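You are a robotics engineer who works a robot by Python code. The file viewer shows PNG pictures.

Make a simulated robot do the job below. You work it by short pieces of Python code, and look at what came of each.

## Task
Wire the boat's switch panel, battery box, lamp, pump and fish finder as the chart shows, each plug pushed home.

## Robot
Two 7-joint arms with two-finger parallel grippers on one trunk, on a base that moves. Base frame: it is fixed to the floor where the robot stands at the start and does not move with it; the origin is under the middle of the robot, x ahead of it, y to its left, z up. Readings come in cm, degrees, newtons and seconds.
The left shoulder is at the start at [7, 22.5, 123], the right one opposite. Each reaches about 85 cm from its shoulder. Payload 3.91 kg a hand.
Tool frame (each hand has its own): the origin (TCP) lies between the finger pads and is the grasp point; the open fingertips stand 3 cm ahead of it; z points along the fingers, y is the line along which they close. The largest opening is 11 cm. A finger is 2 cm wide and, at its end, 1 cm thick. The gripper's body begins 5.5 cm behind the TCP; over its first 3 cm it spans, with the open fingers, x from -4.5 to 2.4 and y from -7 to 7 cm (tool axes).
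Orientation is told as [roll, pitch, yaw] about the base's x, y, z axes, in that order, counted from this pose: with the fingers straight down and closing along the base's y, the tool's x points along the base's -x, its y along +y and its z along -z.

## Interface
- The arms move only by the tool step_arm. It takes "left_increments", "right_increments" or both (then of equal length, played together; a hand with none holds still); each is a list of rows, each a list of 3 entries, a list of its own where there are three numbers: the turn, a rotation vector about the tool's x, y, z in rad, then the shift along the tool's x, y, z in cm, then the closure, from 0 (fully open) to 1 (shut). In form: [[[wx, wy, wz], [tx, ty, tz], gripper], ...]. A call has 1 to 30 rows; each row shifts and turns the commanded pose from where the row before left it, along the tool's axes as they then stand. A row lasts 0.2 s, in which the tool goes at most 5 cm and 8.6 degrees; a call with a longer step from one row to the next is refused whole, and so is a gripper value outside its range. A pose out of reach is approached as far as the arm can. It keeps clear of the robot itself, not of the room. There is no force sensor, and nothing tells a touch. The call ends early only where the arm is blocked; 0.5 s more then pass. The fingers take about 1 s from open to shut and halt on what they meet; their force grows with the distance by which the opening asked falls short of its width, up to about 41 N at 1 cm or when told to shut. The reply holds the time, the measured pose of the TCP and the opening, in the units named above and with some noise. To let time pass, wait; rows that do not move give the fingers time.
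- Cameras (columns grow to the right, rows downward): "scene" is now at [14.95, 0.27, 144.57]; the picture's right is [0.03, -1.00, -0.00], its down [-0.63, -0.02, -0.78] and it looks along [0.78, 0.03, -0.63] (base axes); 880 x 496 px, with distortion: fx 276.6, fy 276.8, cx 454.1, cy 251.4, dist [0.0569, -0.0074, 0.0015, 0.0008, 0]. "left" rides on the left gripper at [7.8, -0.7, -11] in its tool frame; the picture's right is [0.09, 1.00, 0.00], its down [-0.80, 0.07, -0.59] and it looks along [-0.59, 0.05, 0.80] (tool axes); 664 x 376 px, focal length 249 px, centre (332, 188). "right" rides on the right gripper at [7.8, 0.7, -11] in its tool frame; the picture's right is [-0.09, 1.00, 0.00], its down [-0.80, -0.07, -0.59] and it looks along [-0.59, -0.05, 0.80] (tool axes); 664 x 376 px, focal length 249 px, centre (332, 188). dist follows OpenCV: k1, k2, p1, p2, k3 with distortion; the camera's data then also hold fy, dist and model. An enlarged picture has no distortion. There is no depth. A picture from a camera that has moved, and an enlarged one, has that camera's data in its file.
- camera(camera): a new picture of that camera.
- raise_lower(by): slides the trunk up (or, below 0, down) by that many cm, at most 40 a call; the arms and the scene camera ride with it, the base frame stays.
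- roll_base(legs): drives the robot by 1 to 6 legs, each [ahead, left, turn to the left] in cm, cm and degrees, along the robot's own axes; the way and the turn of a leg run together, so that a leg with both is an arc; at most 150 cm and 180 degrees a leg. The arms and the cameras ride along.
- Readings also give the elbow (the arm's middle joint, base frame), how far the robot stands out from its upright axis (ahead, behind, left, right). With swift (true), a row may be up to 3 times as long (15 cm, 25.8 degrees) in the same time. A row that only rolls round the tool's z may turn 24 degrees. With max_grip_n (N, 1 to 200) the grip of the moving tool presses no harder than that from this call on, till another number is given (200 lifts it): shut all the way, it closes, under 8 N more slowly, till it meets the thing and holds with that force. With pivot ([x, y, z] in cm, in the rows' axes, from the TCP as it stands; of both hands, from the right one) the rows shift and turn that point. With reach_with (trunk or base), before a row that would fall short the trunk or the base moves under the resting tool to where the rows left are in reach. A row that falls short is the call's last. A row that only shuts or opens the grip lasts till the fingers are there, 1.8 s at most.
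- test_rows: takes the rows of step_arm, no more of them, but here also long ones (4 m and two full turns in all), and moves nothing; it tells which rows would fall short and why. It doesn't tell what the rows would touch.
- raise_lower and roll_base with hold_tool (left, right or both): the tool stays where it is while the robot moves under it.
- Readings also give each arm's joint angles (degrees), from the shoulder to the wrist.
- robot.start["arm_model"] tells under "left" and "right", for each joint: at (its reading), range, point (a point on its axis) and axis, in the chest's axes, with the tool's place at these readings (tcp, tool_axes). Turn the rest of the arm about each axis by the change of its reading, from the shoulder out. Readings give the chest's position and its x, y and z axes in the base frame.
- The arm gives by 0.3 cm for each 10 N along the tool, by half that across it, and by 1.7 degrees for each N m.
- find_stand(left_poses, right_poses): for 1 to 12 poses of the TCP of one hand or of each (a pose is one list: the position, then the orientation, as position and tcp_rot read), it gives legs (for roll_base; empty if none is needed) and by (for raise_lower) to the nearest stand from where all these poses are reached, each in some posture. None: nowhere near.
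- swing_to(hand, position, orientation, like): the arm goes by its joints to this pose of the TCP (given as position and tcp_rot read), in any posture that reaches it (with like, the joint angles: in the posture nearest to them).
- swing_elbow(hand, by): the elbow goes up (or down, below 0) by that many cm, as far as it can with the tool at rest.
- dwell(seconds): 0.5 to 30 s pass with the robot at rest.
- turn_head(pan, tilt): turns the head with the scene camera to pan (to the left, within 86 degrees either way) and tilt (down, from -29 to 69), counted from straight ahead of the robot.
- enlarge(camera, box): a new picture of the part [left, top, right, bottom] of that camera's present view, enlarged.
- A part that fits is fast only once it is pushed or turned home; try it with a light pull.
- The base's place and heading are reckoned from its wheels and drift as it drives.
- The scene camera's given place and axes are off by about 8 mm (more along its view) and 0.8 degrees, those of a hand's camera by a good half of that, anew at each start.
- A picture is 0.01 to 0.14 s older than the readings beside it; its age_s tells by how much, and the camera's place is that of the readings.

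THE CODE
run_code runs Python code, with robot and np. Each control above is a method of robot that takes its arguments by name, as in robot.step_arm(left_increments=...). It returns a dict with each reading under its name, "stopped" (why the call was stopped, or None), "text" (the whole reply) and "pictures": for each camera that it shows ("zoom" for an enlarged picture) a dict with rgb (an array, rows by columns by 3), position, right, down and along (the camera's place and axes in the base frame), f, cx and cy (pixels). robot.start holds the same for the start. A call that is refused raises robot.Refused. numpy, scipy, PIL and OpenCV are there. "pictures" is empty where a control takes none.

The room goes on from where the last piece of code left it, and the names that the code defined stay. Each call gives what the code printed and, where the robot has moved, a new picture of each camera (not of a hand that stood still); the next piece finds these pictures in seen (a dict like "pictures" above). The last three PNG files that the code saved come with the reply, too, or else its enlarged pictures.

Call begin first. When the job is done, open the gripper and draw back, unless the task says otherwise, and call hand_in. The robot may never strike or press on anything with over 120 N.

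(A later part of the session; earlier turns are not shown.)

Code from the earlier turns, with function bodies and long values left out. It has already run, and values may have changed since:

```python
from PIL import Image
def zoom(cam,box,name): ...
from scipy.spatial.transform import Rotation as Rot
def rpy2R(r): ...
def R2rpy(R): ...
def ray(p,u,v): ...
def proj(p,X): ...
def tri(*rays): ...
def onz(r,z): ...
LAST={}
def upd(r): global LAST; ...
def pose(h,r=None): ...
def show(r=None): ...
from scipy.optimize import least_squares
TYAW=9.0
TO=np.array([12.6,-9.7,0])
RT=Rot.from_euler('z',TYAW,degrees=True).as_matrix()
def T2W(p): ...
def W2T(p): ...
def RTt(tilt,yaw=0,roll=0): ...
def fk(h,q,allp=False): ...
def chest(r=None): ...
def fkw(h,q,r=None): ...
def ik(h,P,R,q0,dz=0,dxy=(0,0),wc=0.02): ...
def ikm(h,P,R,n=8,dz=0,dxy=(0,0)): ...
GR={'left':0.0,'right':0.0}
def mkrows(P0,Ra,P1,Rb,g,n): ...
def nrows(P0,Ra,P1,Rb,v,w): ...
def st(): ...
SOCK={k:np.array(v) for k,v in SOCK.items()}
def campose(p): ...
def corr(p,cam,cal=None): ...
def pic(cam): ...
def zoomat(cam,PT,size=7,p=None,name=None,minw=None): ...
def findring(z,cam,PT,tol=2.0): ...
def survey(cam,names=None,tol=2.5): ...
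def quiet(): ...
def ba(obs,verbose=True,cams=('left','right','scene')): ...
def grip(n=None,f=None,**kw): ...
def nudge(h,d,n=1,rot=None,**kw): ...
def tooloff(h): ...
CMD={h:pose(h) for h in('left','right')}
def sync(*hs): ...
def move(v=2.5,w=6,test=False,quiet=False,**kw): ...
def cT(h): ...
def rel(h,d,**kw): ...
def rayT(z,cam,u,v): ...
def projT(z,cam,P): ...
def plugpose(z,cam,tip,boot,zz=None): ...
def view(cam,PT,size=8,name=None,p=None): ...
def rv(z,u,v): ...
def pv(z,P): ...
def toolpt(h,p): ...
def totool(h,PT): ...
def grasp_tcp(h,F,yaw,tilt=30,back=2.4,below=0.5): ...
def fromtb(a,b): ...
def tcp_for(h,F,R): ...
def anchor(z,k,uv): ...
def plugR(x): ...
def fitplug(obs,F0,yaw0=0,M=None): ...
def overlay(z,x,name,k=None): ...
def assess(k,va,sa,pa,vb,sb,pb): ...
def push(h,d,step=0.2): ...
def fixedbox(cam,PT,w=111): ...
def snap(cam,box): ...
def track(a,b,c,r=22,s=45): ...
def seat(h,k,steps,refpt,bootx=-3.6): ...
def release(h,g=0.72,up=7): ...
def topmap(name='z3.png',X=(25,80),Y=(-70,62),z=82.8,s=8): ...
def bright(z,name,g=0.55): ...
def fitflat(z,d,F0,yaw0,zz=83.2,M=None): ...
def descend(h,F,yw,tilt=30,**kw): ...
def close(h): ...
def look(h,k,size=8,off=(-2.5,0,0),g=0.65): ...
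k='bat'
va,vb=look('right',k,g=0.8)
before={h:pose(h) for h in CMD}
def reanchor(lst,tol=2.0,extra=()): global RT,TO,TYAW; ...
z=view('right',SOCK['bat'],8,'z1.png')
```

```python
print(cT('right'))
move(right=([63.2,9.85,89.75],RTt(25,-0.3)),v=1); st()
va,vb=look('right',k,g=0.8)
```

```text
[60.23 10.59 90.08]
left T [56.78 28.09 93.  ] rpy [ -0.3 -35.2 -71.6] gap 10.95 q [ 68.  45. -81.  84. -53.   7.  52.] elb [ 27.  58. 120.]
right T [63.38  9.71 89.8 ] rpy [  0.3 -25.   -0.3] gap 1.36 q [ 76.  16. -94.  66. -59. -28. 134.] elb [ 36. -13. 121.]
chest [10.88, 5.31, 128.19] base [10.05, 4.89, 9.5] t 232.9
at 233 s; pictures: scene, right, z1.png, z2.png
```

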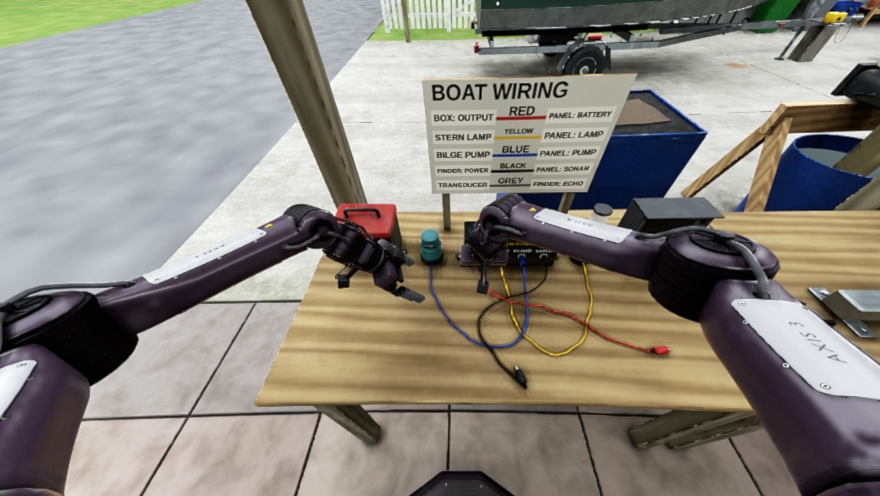

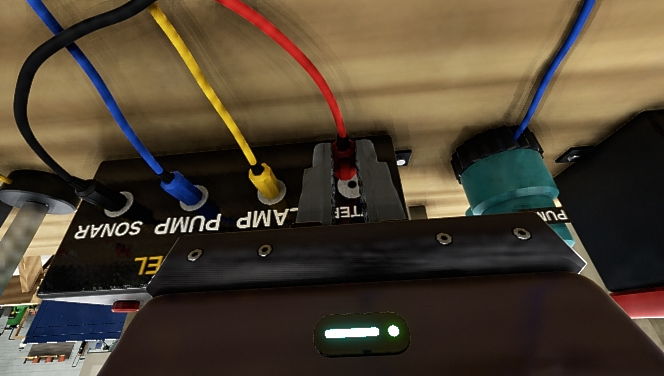

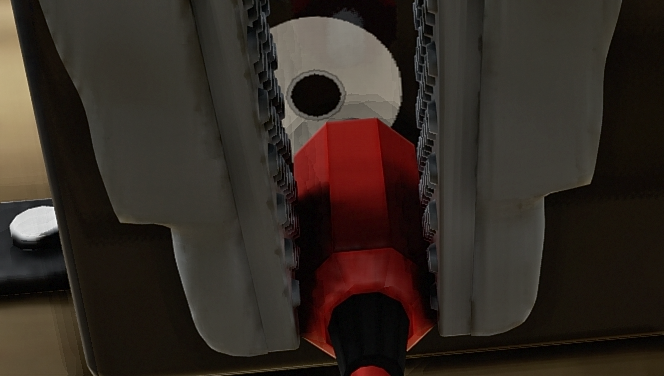

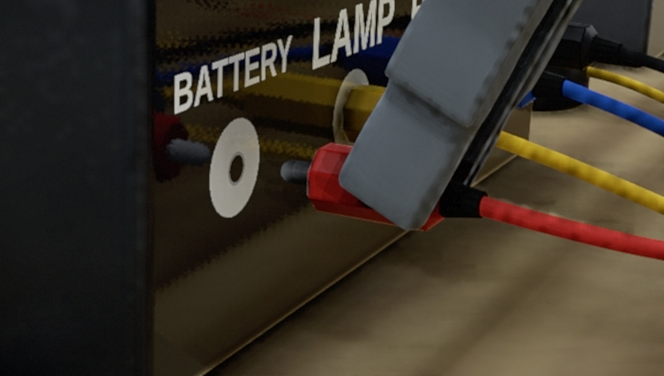

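```python
x,e=assess(k,va,(315,96),dict(fl=(327,121),fr=(377,118),rl=(333,253),rr=(392,248)),vb,(235,168),dict(tip=(281,170),boot=(484,204)))
assert abs(e[1])<.6 and abs(e[2])<.5
rel('right',[-e[0]-0.4,-e[1],-e[2]],v=0.5)
va,vb=look('right',k,off=(-1.5,0,0),g=0.8)
```

```text
res [-1.  1. -0. -0.  0. -1.  1. -1.  4.  0. -2.  2.  1.]
F-sock [-2.02 -0.47  0.01] tip-sock [-1.07 -0.46  0.01] yaw,pitch,roll [0.8 0.2 1.1]
at 234 s; pictures: scene, right, z1.png, z2.png
```

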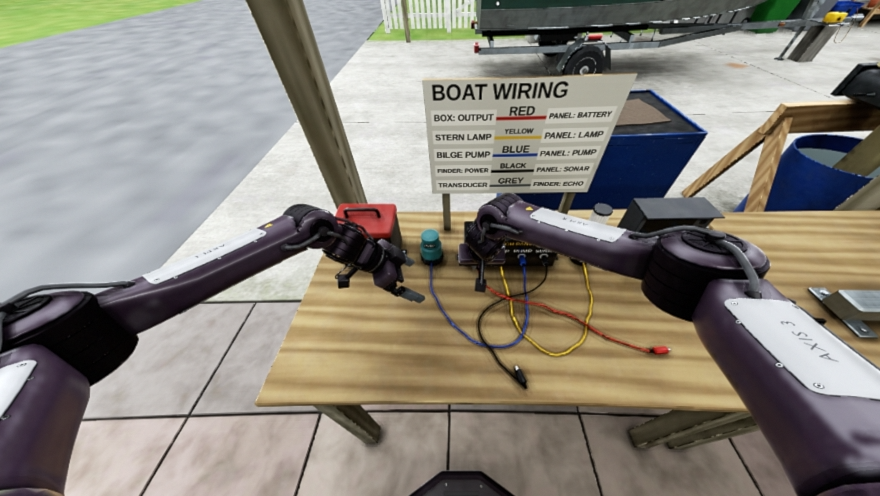

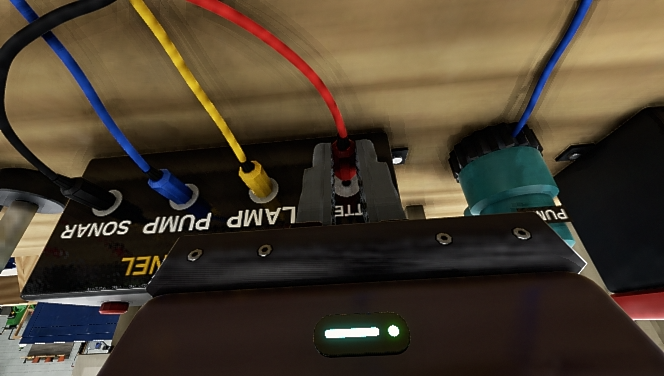

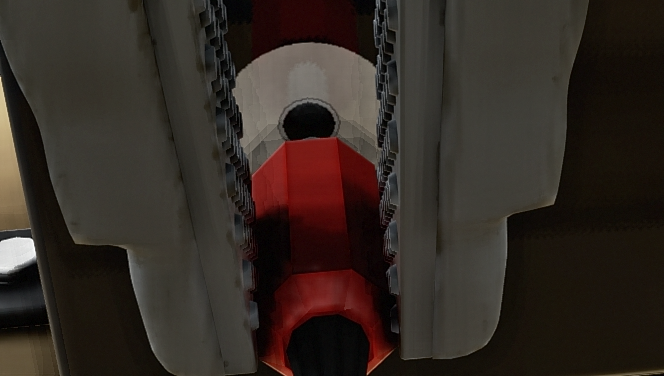

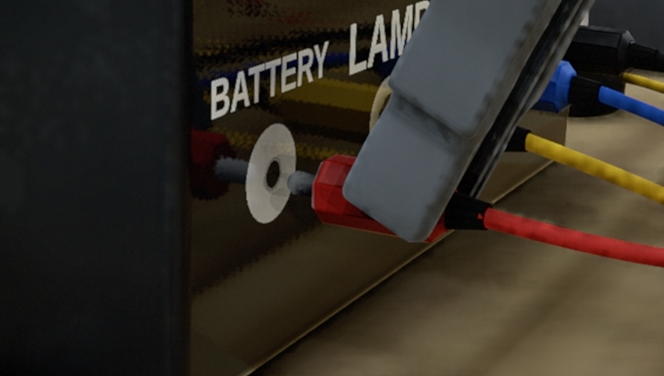

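```python
x,e=assess(k,va,(309,124),dict(fl=(286,141),fr=(337,138),rl=(292,274),rr=(352,269)),vb,(272,173),dict(tip=(288,181),boot=(487,216)))
assert abs(e[1])<.2 and abs(e[2])<.25
rel('right',[0.15,-e[1]*0.8,-e[2]],v=0.3)
push('right',-e[0]+0.2)
seat('right',k,[0.3,0.3,0.3],SOCK[k]+[0,1.5,2.2],bootx=-4.4)
```

```text
res [-1.  0.  0. -1.  0. -1.  0. -1.  2.  1. -0.  2.  0.]
F-sock [-1.44 -0.01 -0.14] tip-sock [-0.49 -0.   -0.14] yaw,pitch,roll [0.6 0.2 0.8]
lag [-0.1  -0.16 -0.02] rot [ 0.1  0.3 -0. ] gap 1.36
lag [-0.19 -0.27 -0.06] rot [0.  0.6 0.1] gap 1.36
  step 0.3 plug moved in by mm 1.32
lag [-0.42 -0.21 -0.13] rot [0.  0.8 0.2] gap 1.36
  step 0.3 plug moved in by mm 2.21
lag [-0.37 -0.23 -0.06] rot [0.1 0.8 0.2] gap 1.36
  step 0.3 plug moved in by mm 6.21
at 237 s; pictures: scene, right, z2.png, z1.png
```

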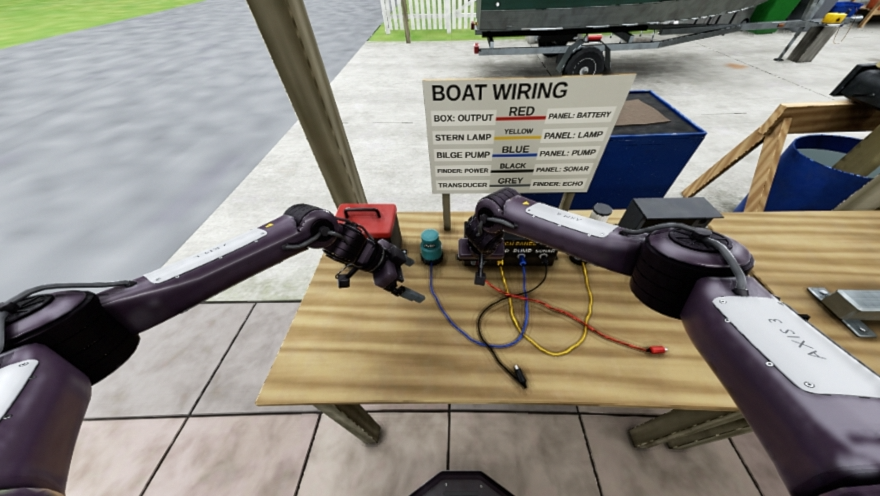

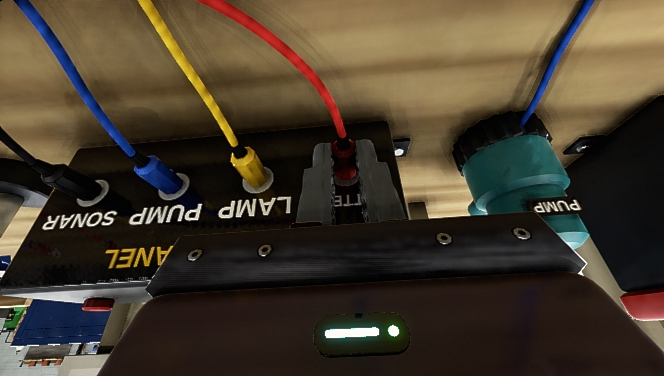

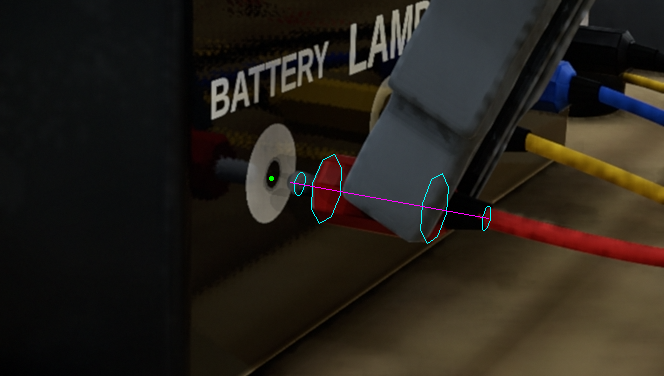

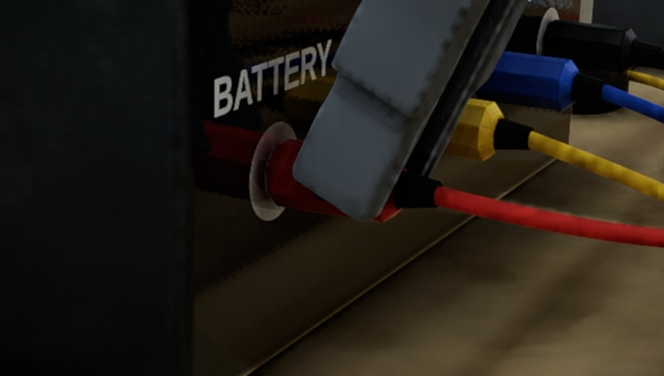

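```python
seat('right',k,[0.2,0.15,-0.5,-0.3,0.6,-0.45],SOCK[k]+[0,1.5,2.2],bootx=-3.9)
```

```text
lag [-0.36 -0.16  0.05] rot [0.  0.9 0.1] gap 1.36
  step 0.2 plug moved in by mm 1.01
lag [-0.5  -0.17  0.06] rot [-0.2  0.9  0. ] gap 1.36
  step 0.15 plug moved in by mm 1.03
lag [-0.03 -0.17  0.02] rot [ 0.1  0.3 -0. ] gap 1.36
  step -0.5 plug moved in by mm 1.1
lag [ 0.26 -0.18  0.01] rot [ 0.1  0.2 -0. ] gap 1.36
  step -0.3 plug moved in by mm 1.08
lag [-0.31 -0.16  0.04] rot [0.1 0.7 0.1] gap 1.36
  step 0.6 plug moved in by mm 0.99
lag [ 0.12 -0.16  0.03] rot [0.  0.4 0. ] gap 1.36
  step -0.45 plug moved in by mm 1.07
at 242 s; pictures: scene, z1.png
```

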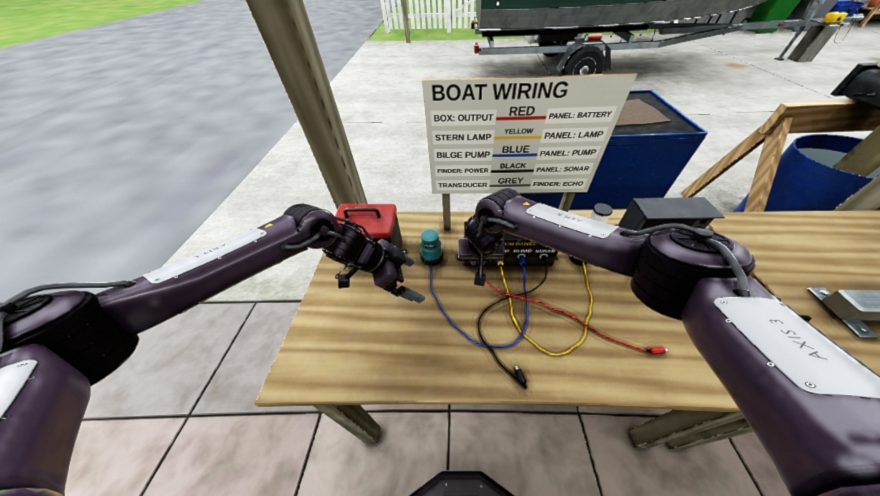

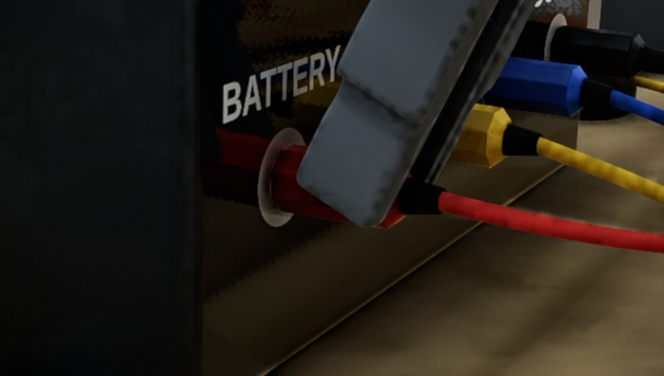

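```python
release('right')
v=view('left',SOCK['bat']-[1.5,0,0],8); bright(v,'z1.png',0.8)
move(right=([52,-12,100],RTt(25,50)),left=([50,45,104],RTt(30,-50)),v=3)
move(right=([44,-40,104],RTt(20,110)),v=3); st()
reanchor([('scene','pow'),('scene','echo'),('scene','out'),('left','out')])
topmap()
```

```text
gap 10.95 3.04
OFF right [ 0.15 -0.33  0.  ] 0.16044520189423045
OFF right [ 0.84  1.68 -0.47] 3.8596803266271107
clock: 251.4
left_position: [55.05, 42.12, 104.0]
left_tcp_rot: [0.1, -29.9, -41.0]
left_finger_gap: 10.95
left_joint angles: [67.8, 76.9, -66.5, 107.7, -65.0, 6.3, 70.0]
left_elbow: [16.97, 58.32, 126.09]
right_position: [62.85, -40.86, 103.53]
right_tcp_rot: [-0.2, -20.3, 115.1]
right_finger_gap: 3.04
right_joint angles: [118.5, 62.1, -142.0, 56.9, -85.0, 43.4, -29.4]
right_elbow: [38.67, -39.31, 134.35]
right hand out of reach, approached as far as the arm can: row 11 (row 11: joint 3, 5 at its end (1 is at the shoulder); short by 1.8 cm and 4.0 degrees)
right joints allow a turn about the tool's z of: [200.0, -140.0]
trunk travel left (down, up): [-77.1, 16.9]
robot x, y, heading: [10.05, 4.89, 9.5]
stands out: [56.8, 26.5, 58.2, 67.6]
chest position: [10.63, 4.95, 128.37]
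chest axes: [[0.9868, 0.1617, -0.0035], [-0.1617, 0.9868, 0.0005], [0.0035, 0.0, 1.0]]
head pan, tilt: [0.0, 47.9]
Traceback (most recent call last):
  File "code68", line 4, in <module>
    move(right=([44,-40,104],RTt(20,110)),v=3); st()
    ~~~~^^^^^^^^^^^^^^^^^^^^^^^^^^^^^^^^^^^^^^
  File "code21", line 21, in move
    if e>1.0 or a>3: print(r['text']); raise RuntimeError('off')
                                       ^^^^^^^^^^^^^^^^^^^^^^^^^
RuntimeError: off
at 251 s; pictures: scene, right, left, z1.png
```

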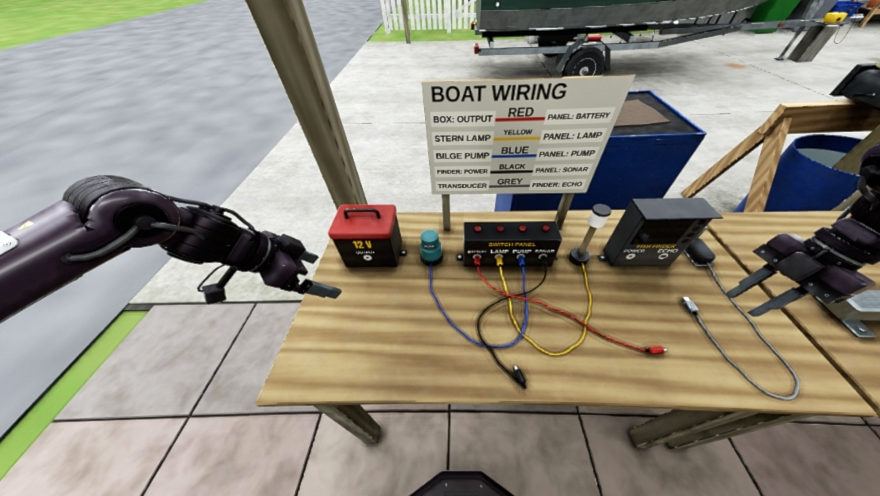

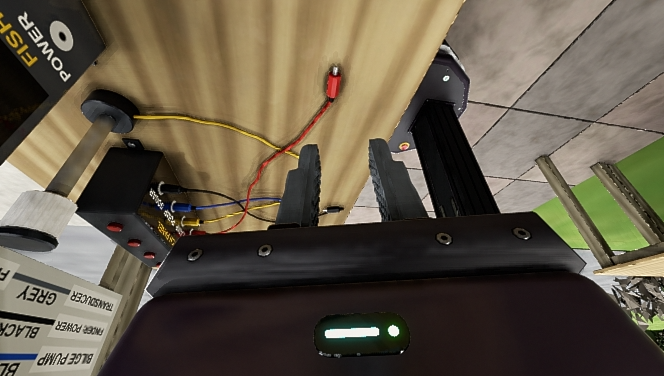

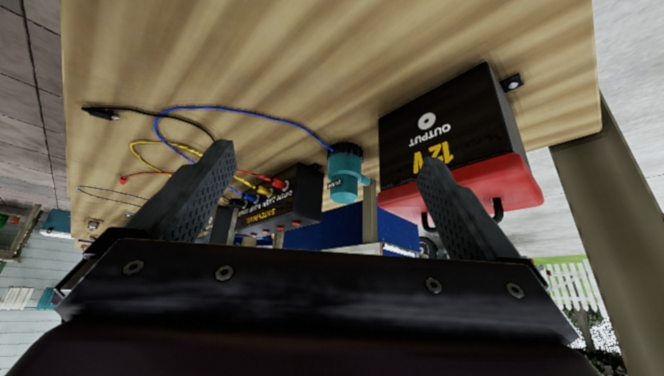

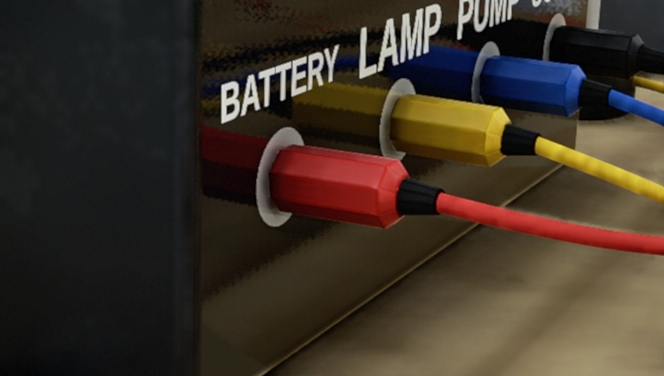

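```python
sync('right')
reanchor([('scene','pow'),('scene','echo'),('scene','out'),('left','out')])
move(right=([44,-30,98],RTt(15,115)),v=2); st()
vr=view('right',[43,-31,83.2],9); bright(vr,'z1.png',0.8)
topmap()
for tl,yy in((30,272),(20,272),(10,272),(0,272),(0,92)):
    P,R=grasp_tcp('right',[43,-33,83.15],yy,tl)
    print(tl,yy,ik('right',T2W(P),R,np.array([90,50,-120,80,-70,10,-150. if yy>200 else 20]),wc=0.005))
```

```text
drift [0.02 0.14 0.1 ] res [-0.1  0.2 -0.4  0.1 -0.3  0.1 -0.2  0.4  0.   0.1  0.1]
OFF right [-0.34 -0.29  0.12] 0.48299171608354274
left T [ 49.97  44.66 103.98] rpy [  0.1 -29.9 -50. ] gap 10.95 q [ 68.  77. -66. 108. -65.   6.  70.] elb [ 15.  66. 126.]
right T [ 43.66 -30.29  98.12] rpy [ -0.5 -15.  115.1] gap 3.04 q [ 118.   70. -136.   83.  -75.   27.  -14.] elb [ 18. -35. 132.]
chest [10.59, 5.15, 128.09] base [10.05, 4.9, 9.5] t 253.7
30 272 (array([  84.12,   57.25, -119.78,   90.81,  -72.69,  -28.67, -143.41]), np.float64(2.2998249629561558e-05), np.float64(11.305268602344796))
20 272 (array([  83.55,   64.27, -115.43,   90.91,  -67.63,  -21.33, -153.4 ]), np.float64(4.5887761827568806e-05), np.float64(16.36907119849073))
10 272 (array([  82.21,   69.04, -111.87,   88.64,  -63.94,  -11.62, -161.7 ]), np.float64(0.0001610596371754905), np.float64(10.29648569580695))
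0 272 (array([  82.77,   71.31, -112.46,   84.37,  -60.62,    0.45, -168.04]), np.float64(4.019865955445271e-05), np.float64(3.96496883077387))
0 92 (array([  76.82,   72.1 , -104.8 ,   77.85,  -62.42,    1.61,    5.  ]), np.float64(9.33014672764316e-05), np.float64(21.58169849156875))
at 254 s; pictures: scene, right, z1.png, z3.png
```

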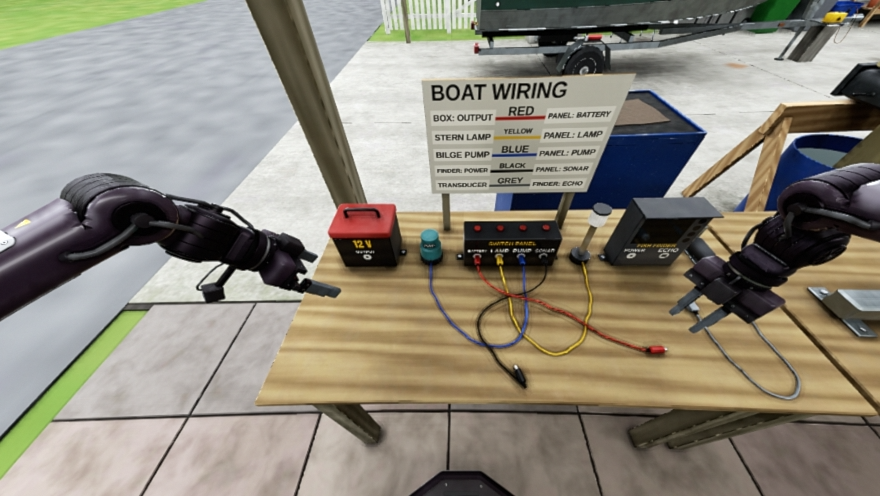

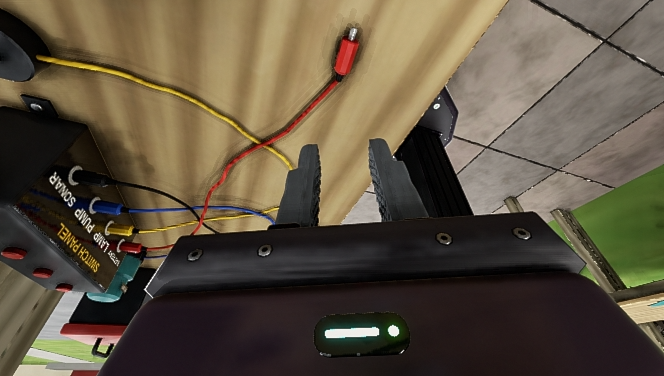

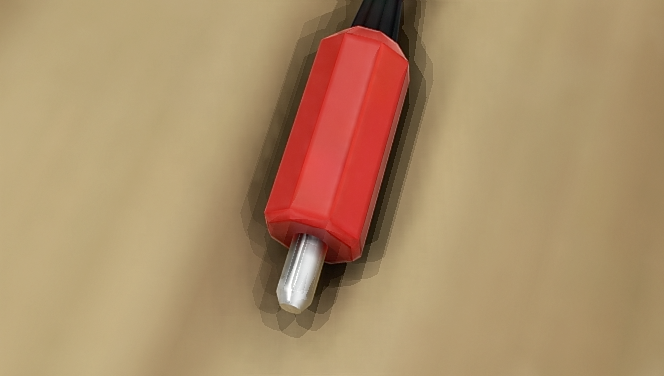

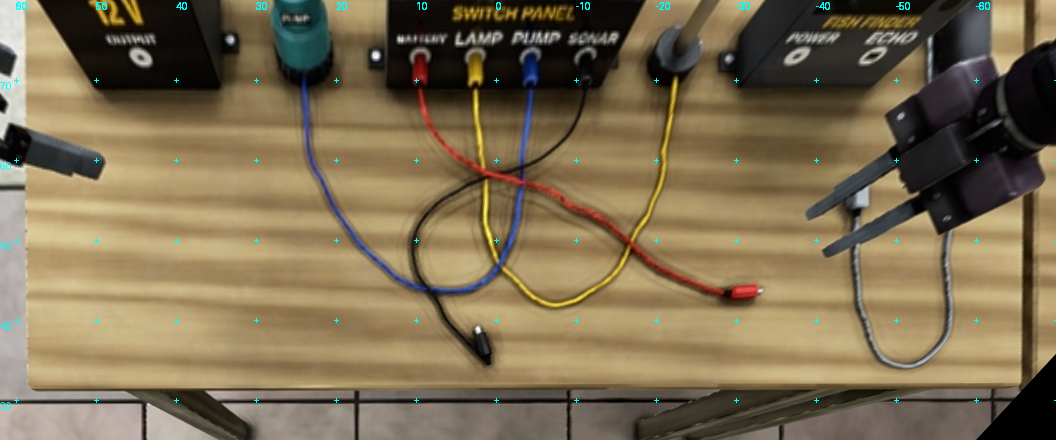

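```python
CMD['right']=(CMD['right'][0]+RT@np.array([-.2,-.15,.05]),CMD['right'][1])
F,yw=np.array([43.6,-32.5,83.15]),274
GR['right']=0.68
for P_,R_ in (([41,-26,93],RTt(12,180)),([42,-27,92],RTt(18,230))):
    move(right=(P_,R_),test=True); move(right=(P_,R_),w=7)
P,R=grasp_tcp('right',F,yw,22)
move(right=(P+[0,0,4.5],R),test=True); move(right=(P+[0,0,4.5],R)); st()
vr=view('right',F+[0,1.4,0],9); bright(vr,'z1.png',0.8)
```

```text
every row is in reach
every row is in reach
every row is in reach
left T [ 49.86  44.73 104.17] rpy [  0.  -29.9 -50.1] gap 10.95 q [ 68.  77. -67. 108. -65.   6.  70.] elb [ 15.  66. 126.]
right T [ 43.26 -29.6   90.03] rpy [  0.3 -22.2 -86. ] gap 3.56 q [ 100.   63. -130.   98.  -70.  -19. -148.] elb [ 22. -34. 130.]
chest [10.6, 5.08, 128.53] base [10.05, 4.89, 9.5] t 260.3
at 260 s; pictures: scene, right, z1.png
```

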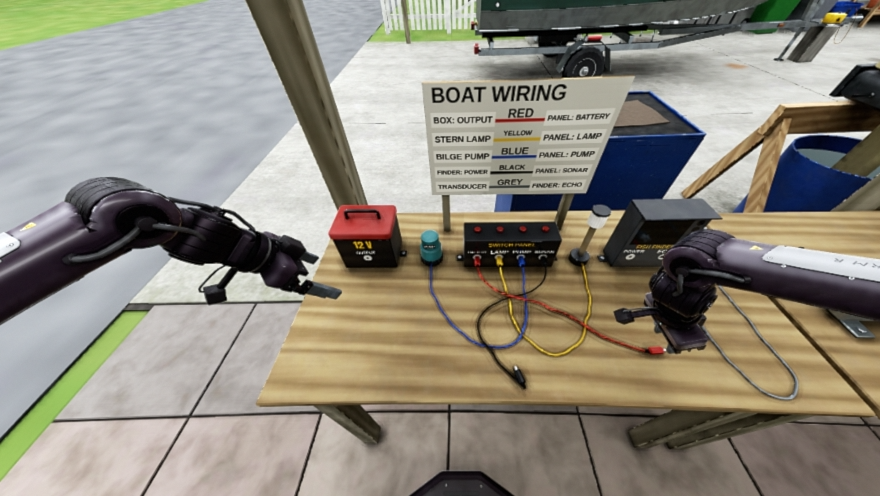

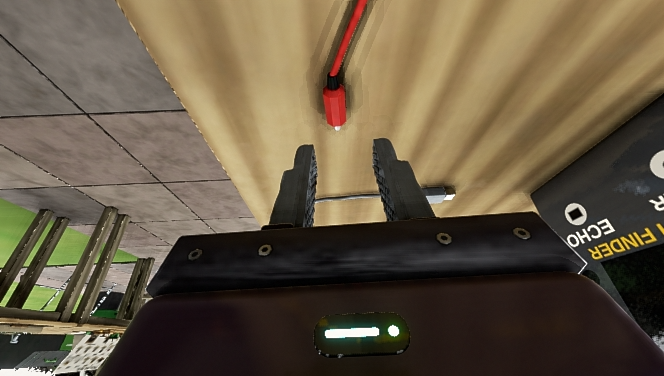

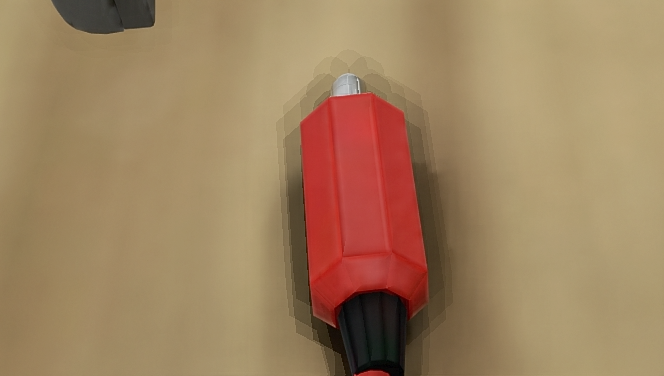

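```python
F,yw=fitflat(vr,dict(fl=(330,97),fr=(372,93),rl=(343,256),rr=(392,252),fl2=(300,123),fr2=(404,113),rl2=(309,283),rr2=(427,270)),F,yw,83.15)
vr=descend('right',F,yw,22,back=2.3)
```

```text
res [-2. -1.  1. -1. -1.  1.  0. -0. -1. -1.  1. -2. -1.  1.  2.  2.] F [ 43.26 -32.02 274.71]
lag [-0.09  0.05  0.03]
lag [ 0.12  0.04 -0.06]
at 262 s; pictures: scene, right, z1.png
```

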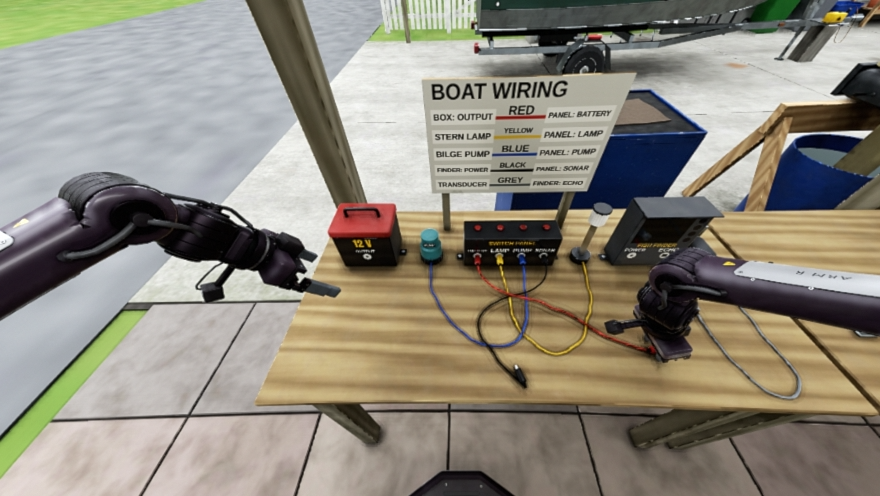

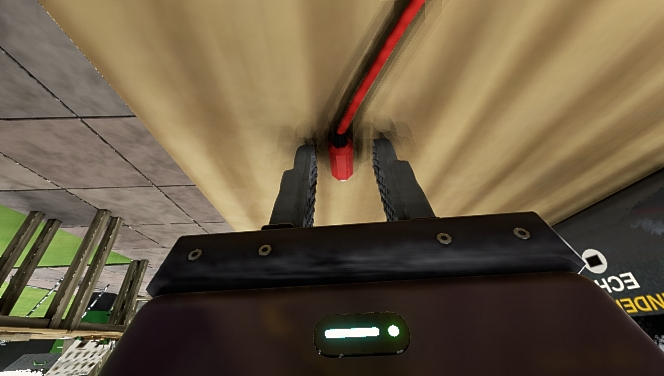

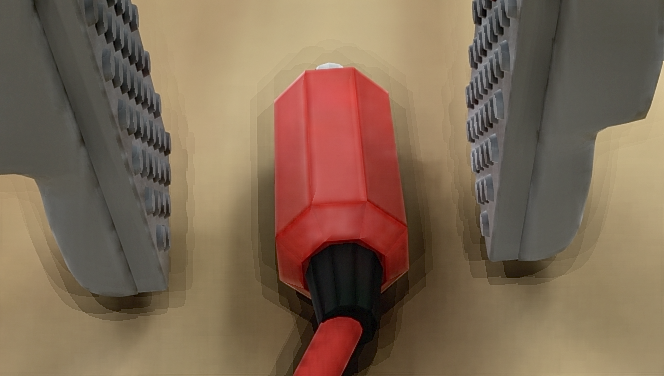

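```python
close('right'); z0=cT('right')[2]
rel('right',[0,0.3,1],v=0.6); rel('right',[0,4,7],v=1.5)
move(left=([48,58,104],RTt(30,-50)))
for P_,R_ in (([39,-13,99],RTt(15,225)),([36,2,101],RTt(10,175)),([38,14,100],RTt(15,120))):
    move(right=(P_,R_),test=True); move(right=(P_,R_),v=1.5,w=5)
st(); topmap()
for P_,y_ in(([45,27,93],60),([50,31,z0],25),([48,28,z0],25)):
    print(ik('right',T2W(P_),RTt(22,y_),np.array([75,10,-90,70,-55,-20,100.]),wc=0.002))
```

```text
gap 10.95 1.97
gap 10.95 1.37
every row is in reach
every row is in reach
OFF right [-0.42  0.11 -0.19] 0.34591052728447985
every row is in reach
OFF right [-0.2   0.27 -0.21] 0.5966520473062875
left T [ 47.86  57.91 103.87] rpy [ -0.1 -30.1 -50. ] gap 10.95 q [ 70.  87. -69.  95. -68.  19.  51.] elb [ 10.  67. 127.]
right T [37.8  14.27 99.79] rpy [ -0.3 -14.5 120.2] gap 1.37 q [  99.   27. -104.  113.  -66.   11.   56.] elb [ 34. -19. 131.]
chest [10.53, 5.33, 127.53] base [10.05, 4.9, 9.5] t 278.1
(array([ 77.88,   9.07, -94.53,  88.87, -61.38, -18.33, 104.14]), np.float64(0.0001087845093960333), np.float64(22.617726179033845))
(array([ 61.32,  -6.99, -84.63,  59.78, -59.42, -40.64, 115.57]), np.float64(4.396610919184984e-05), np.float64(16.006490172287435))
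(array([ 60.45,   0.04, -85.4 ,  70.98, -61.88, -42.6 , 120.41]), np.float64(0.00011310706809141231), np.float64(22.11625757928259))
at 278 s; pictures: scene, right, left, z3.png
```

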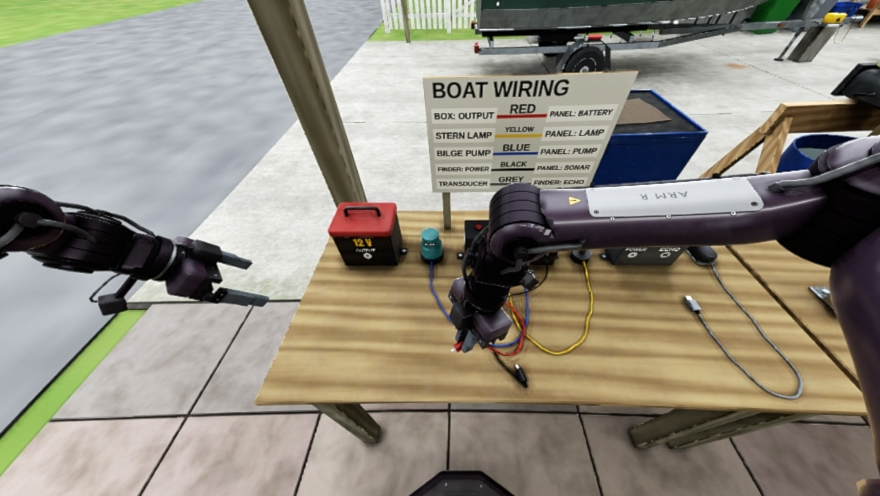

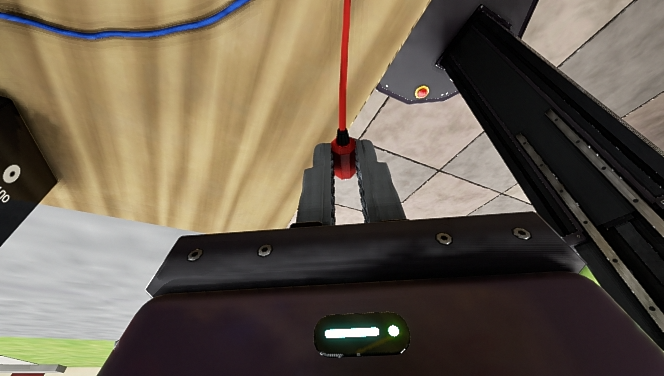

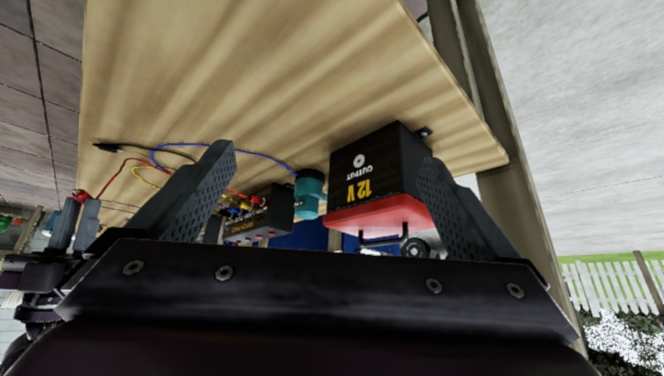

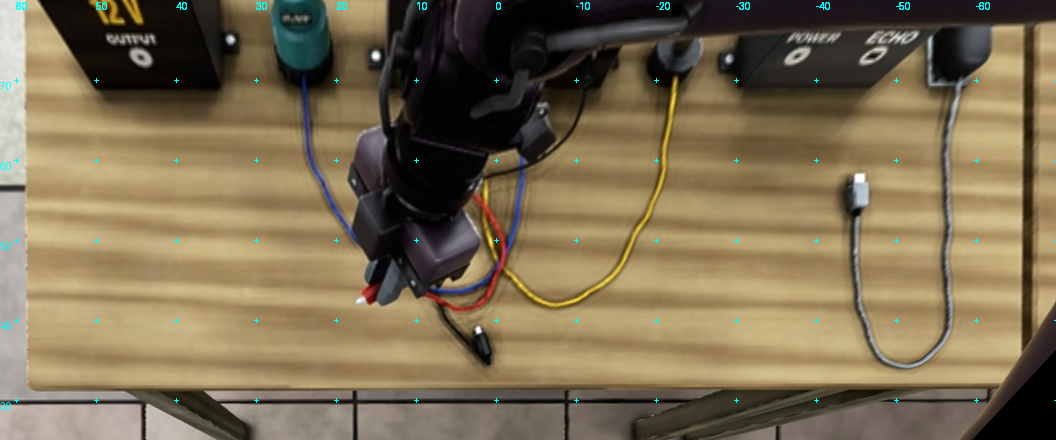

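```python
for P_,R_ in (([44,27,94],RTt(22,65)),([48,31,z0+2],RTt(22,10))):
    move(right=(P_,R_),test=True); move(right=(P_,R_),v=1.2,w=5)
print(W2T(pose('right')[0])-cT('right'))
move(right=([48,31,z0+0.1],None),v=0.5)
grip(right=0.8); grip(right=0.72)
rel('right',[-0.5,0,3],v=1); move(right=([50,14,97],RTt(30,60)),v=2.5); st()
topmap()
```

```text
every row is in reach
OFF right [-0.24  0.15 -0.34] 0.7686301465930918
every row is in reach
OFF right [-0.18  0.07 -0.31] 0.45552364798812606
[-0.18  0.07 -0.31]
gap 10.95 2.14
gap 10.95 3.06
left T [ 47.86  57.92 103.85] rpy [ -0.2 -29.9 -49.9] gap 10.95 q [ 70.  87. -69.  95. -68.  19.  51.] elb [ 10.  67. 127.]
right T [49.87 14.03 96.76] rpy [ -0.5 -30.3  60.3] gap 3.06 q [ 82.  37. -95. 105. -51. -12.  92.] elb [ 32. -24. 124.]
chest [10.61, 5.16, 127.56] base [10.05, 4.89, 9.5] t 290.7
at 291 s; pictures: scene, right, z3.png
```

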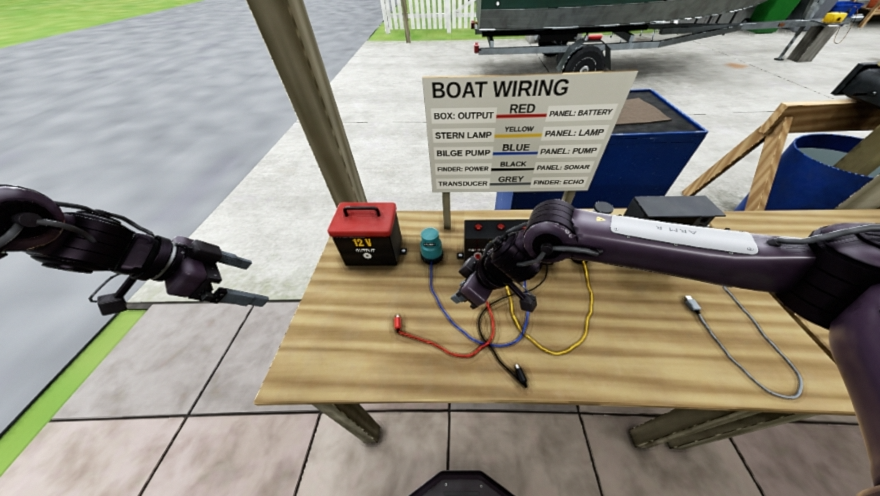

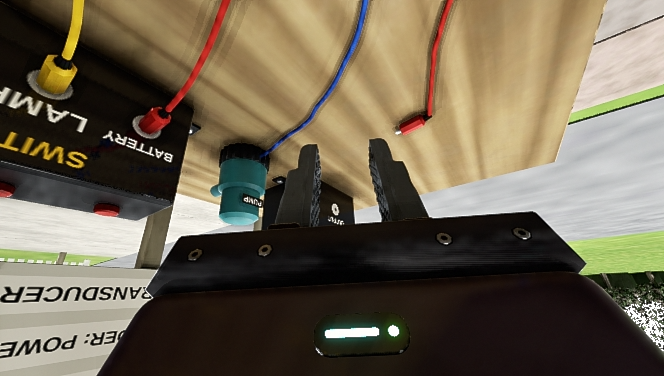

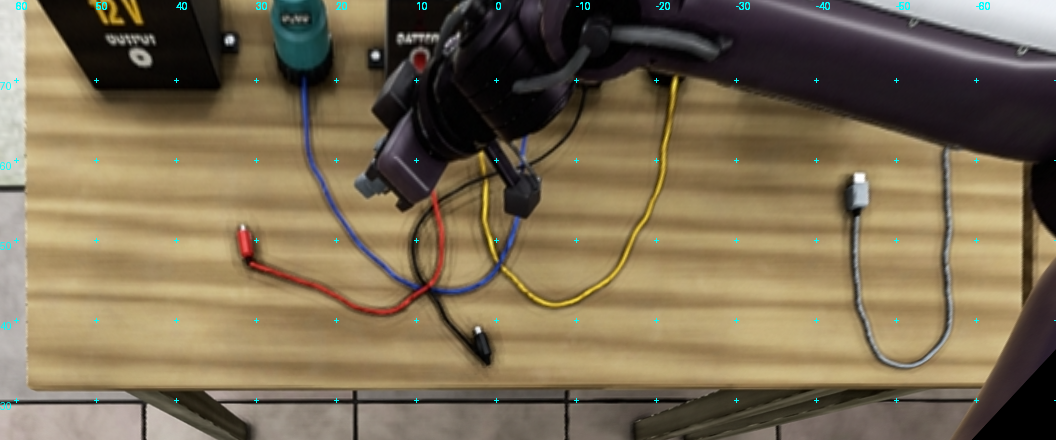

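```python
CMD['right']=(CMD['right'][0]+RT@np.array([-.15,.08,-.25]),CMD['right'][1])
F,yw=np.array([51.0,31.6,83.2]),10
P,R=grasp_tcp('left',F,yw); GR['left']=0.68
move(right=([48,6,98],RTt(30,60)))
move(left=(P+[0,4,9],RTt(30,0)),v=3);move(left=(P+[0,0,4.5],R)); st(); print(W2T(pose('left')[0])-cT('left'))
vl=view('left',F+[-1.4,-.2,0],9); bright(vl,'z1.png',0.8)
```

```text
left T [48.11 30.95 89.95] rpy [ -0.1 -30.1   9.7] gap 3.57 q [ 57.  44. -78. 110. -70. -54. 151.] elb [ 26.  57. 116.]
right T [48.04  5.8  98.17] rpy [ -0.5 -30.1  60.6] gap 3.06 q [ 84.  53. -95. 114. -52.  -7.  86.] elb [ 27. -30. 125.]
chest [10.71, 5.03, 127.64] base [10.05, 4.9, 9.5] t 295.7
[-0.03 -0.15  0.15]
at 296 s; pictures: scene, right, left, z1.png
```

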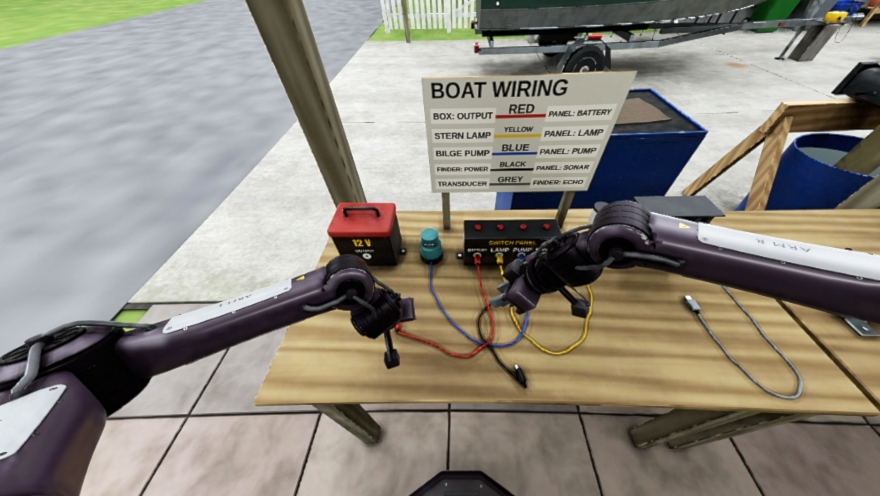

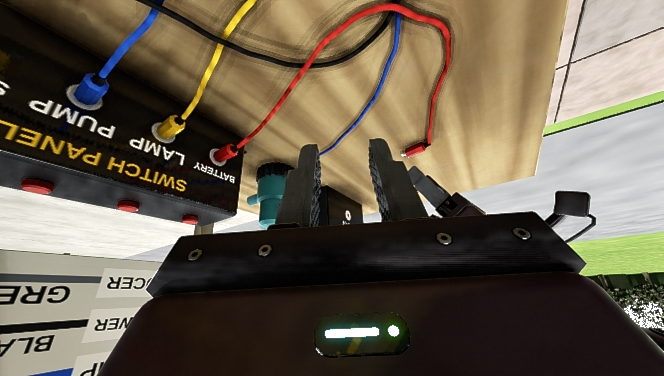

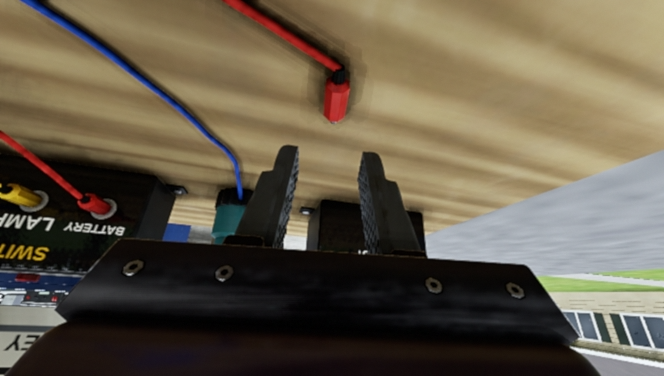

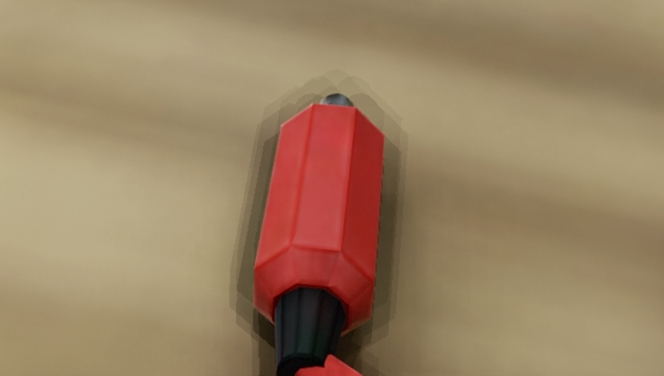

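```python
F,yw=fitflat(vl,dict(fl=(313,104),fr=(357,108),rl=(290,247),rr=(341,252),fl2=(281,126),fr2=(384,136),rl2=(255,269),rr2=(374,281)),F,yw)
vl=descend('left',F,yw)
```

```text
res [-1. -1. -0. -1. -0. -1.  0. -0. -1. -1.  2. -1. -2.  2.  2.  2.] F [50.35 31.57  9.96]
lag [-0.03 -0.15  0.15]
lag [-0.22 -0.13 -0.01]
at 298 s; pictures: scene, left, z1.png
```

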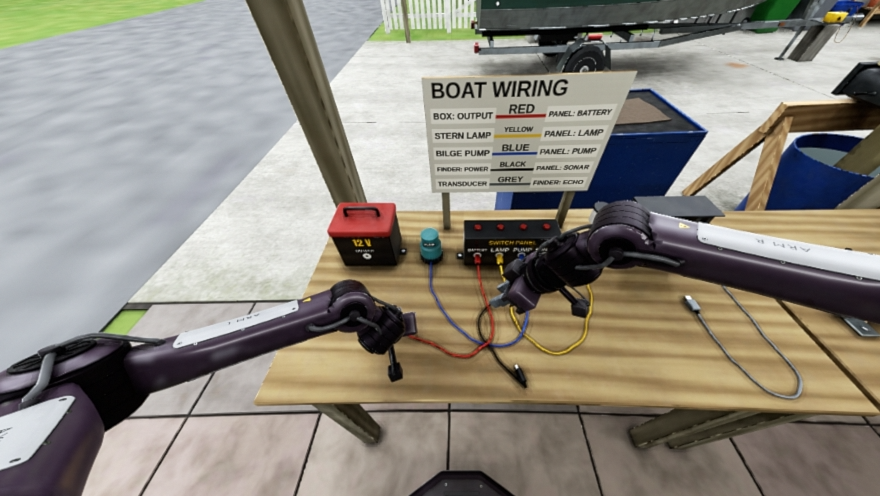

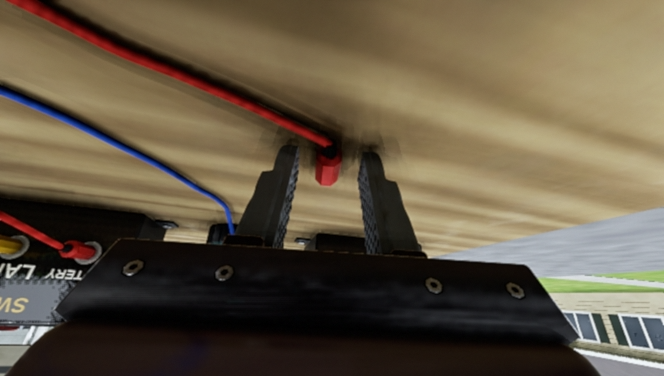

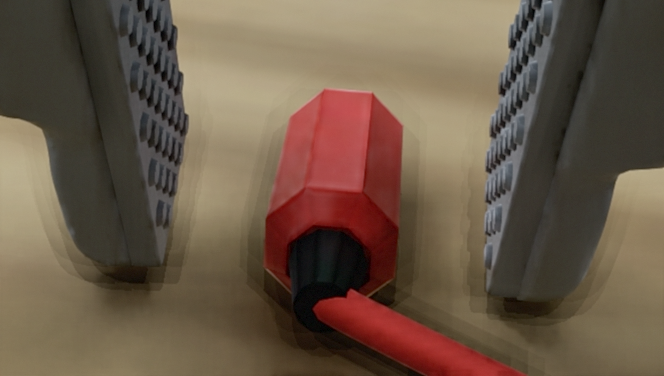

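```python
close('left'); z0=cT('left')[2]
rel('left',[0,0,1],v=0.6); rel('left',[1,3,4],v=1.2)
move(left=([51,44,z0+3],RTt(30,5)),v=1); st()
move(right=([46,-15,100],RTt(25,40)))
topmap()
```

```text
gap 1.96 3.06
gap 1.33 3.06
left T [50.82 44.06 88.34] rpy [  0.2 -29.8   4.8] gap 1.33 q [ 55.  66. -80. 107. -44. -37. 118.] elb [ 18.  64. 120.]
right T [47.91  5.71 98.13] rpy [ -0.5 -30.   60.5] gap 3.06 q [ 84.  53. -96. 114. -51.  -8.  86.] elb [ 26. -30. 126.]
chest [10.59, 5.14, 127.9] base [10.05, 4.9, 9.5] t 305.5
at 308 s; pictures: scene, right, left, z3.png
```

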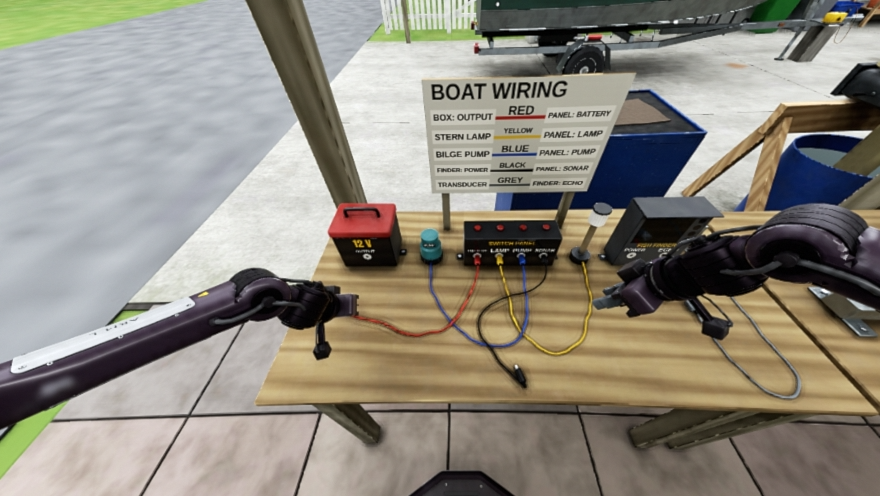

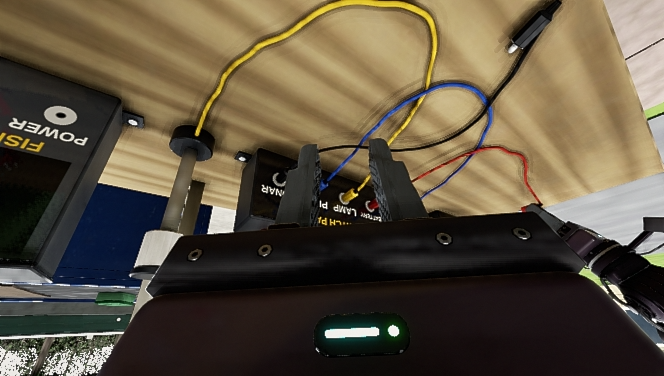

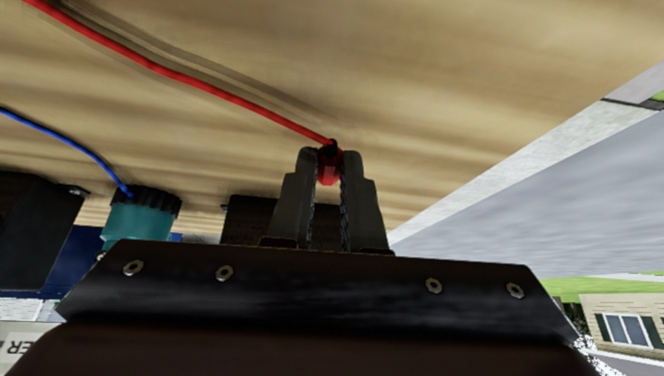

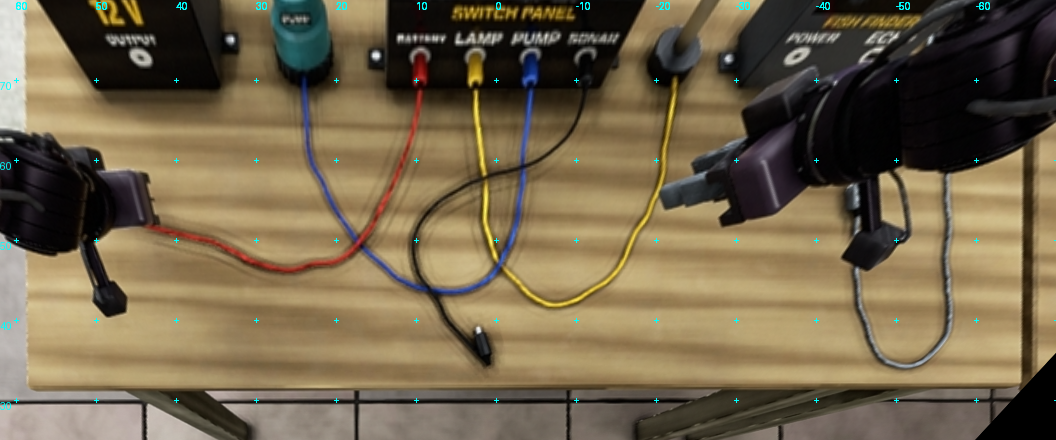

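```python
move(left=([52,42,z0+0.1],RTt(30,0)),v=0.6)
grip(left=0.8); grip(left=0.72); rel('left',[-0.5,0,3],v=1)
move(left=([46,42,100],RTt(20,-50)),right=([46,-10,101],RTt(25,30)))
def roll(legs):
    b0=np.array(LAST['robot x, y, heading']); r=upd(robot.roll_base(legs=legs)); b1=np.array(r['robot x, y, heading'])
    Rz=Rot.from_euler('z',b1[2]-b0[2],degrees=True).as_matrix()
    for h in CMD:
        P,R=CMD[h]; CMD[h]=(Rz@(P-np.r_[b0[:2],0])+np.r_[b1[:2],0],Rz@R); print(h,'lag',W2T(pose(h)[0])-cT(h))
    print('base T',W2T(np.r_[b1[:2],0]),b1[2]-TYAW)
roll([[0,-33,-0.5]])
reanchor([('scene','pow'),('scene','echo'),('scene','out'),('right','pow'),('right','echo')],tol=3)
st(); topmap()
```

```text
gap 2.13 3.06
gap 3.06 3.06
left lag [-0.28  0.1   0.03]
right lag [-0.18 -0.19  0.08]
base T [ -0.34 -17.96   0.  ] -0.17587380597510283
miss scene out
drift [-0.45  0.12  0.05] res [-0.4  0.  -0.5 -0.1 -0.1 -0.1 -0.4 -0.4 -0.4  0.1  0.1]
left T [ 46.47   8.45 100.03] rpy [  0.3 -20.1 -50.7] gap 3.06 q [ 69.  73. -72. 114. -70.  -2.  78.] elb [ 17.  33. 125.]
right T [ 45.89 -43.84 101.08] rpy [ -0.2 -25.2  29.6] gap 3.06 q [ 86.  77. -92. 123. -61. -11. 103.] elb [ 15. -69. 127.]
chest [15.59, -27.49, 128.23] base [15.15, -27.56, 8.8] t 319.2
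at 319 s; pictures: scene, right, left, z3.png
```

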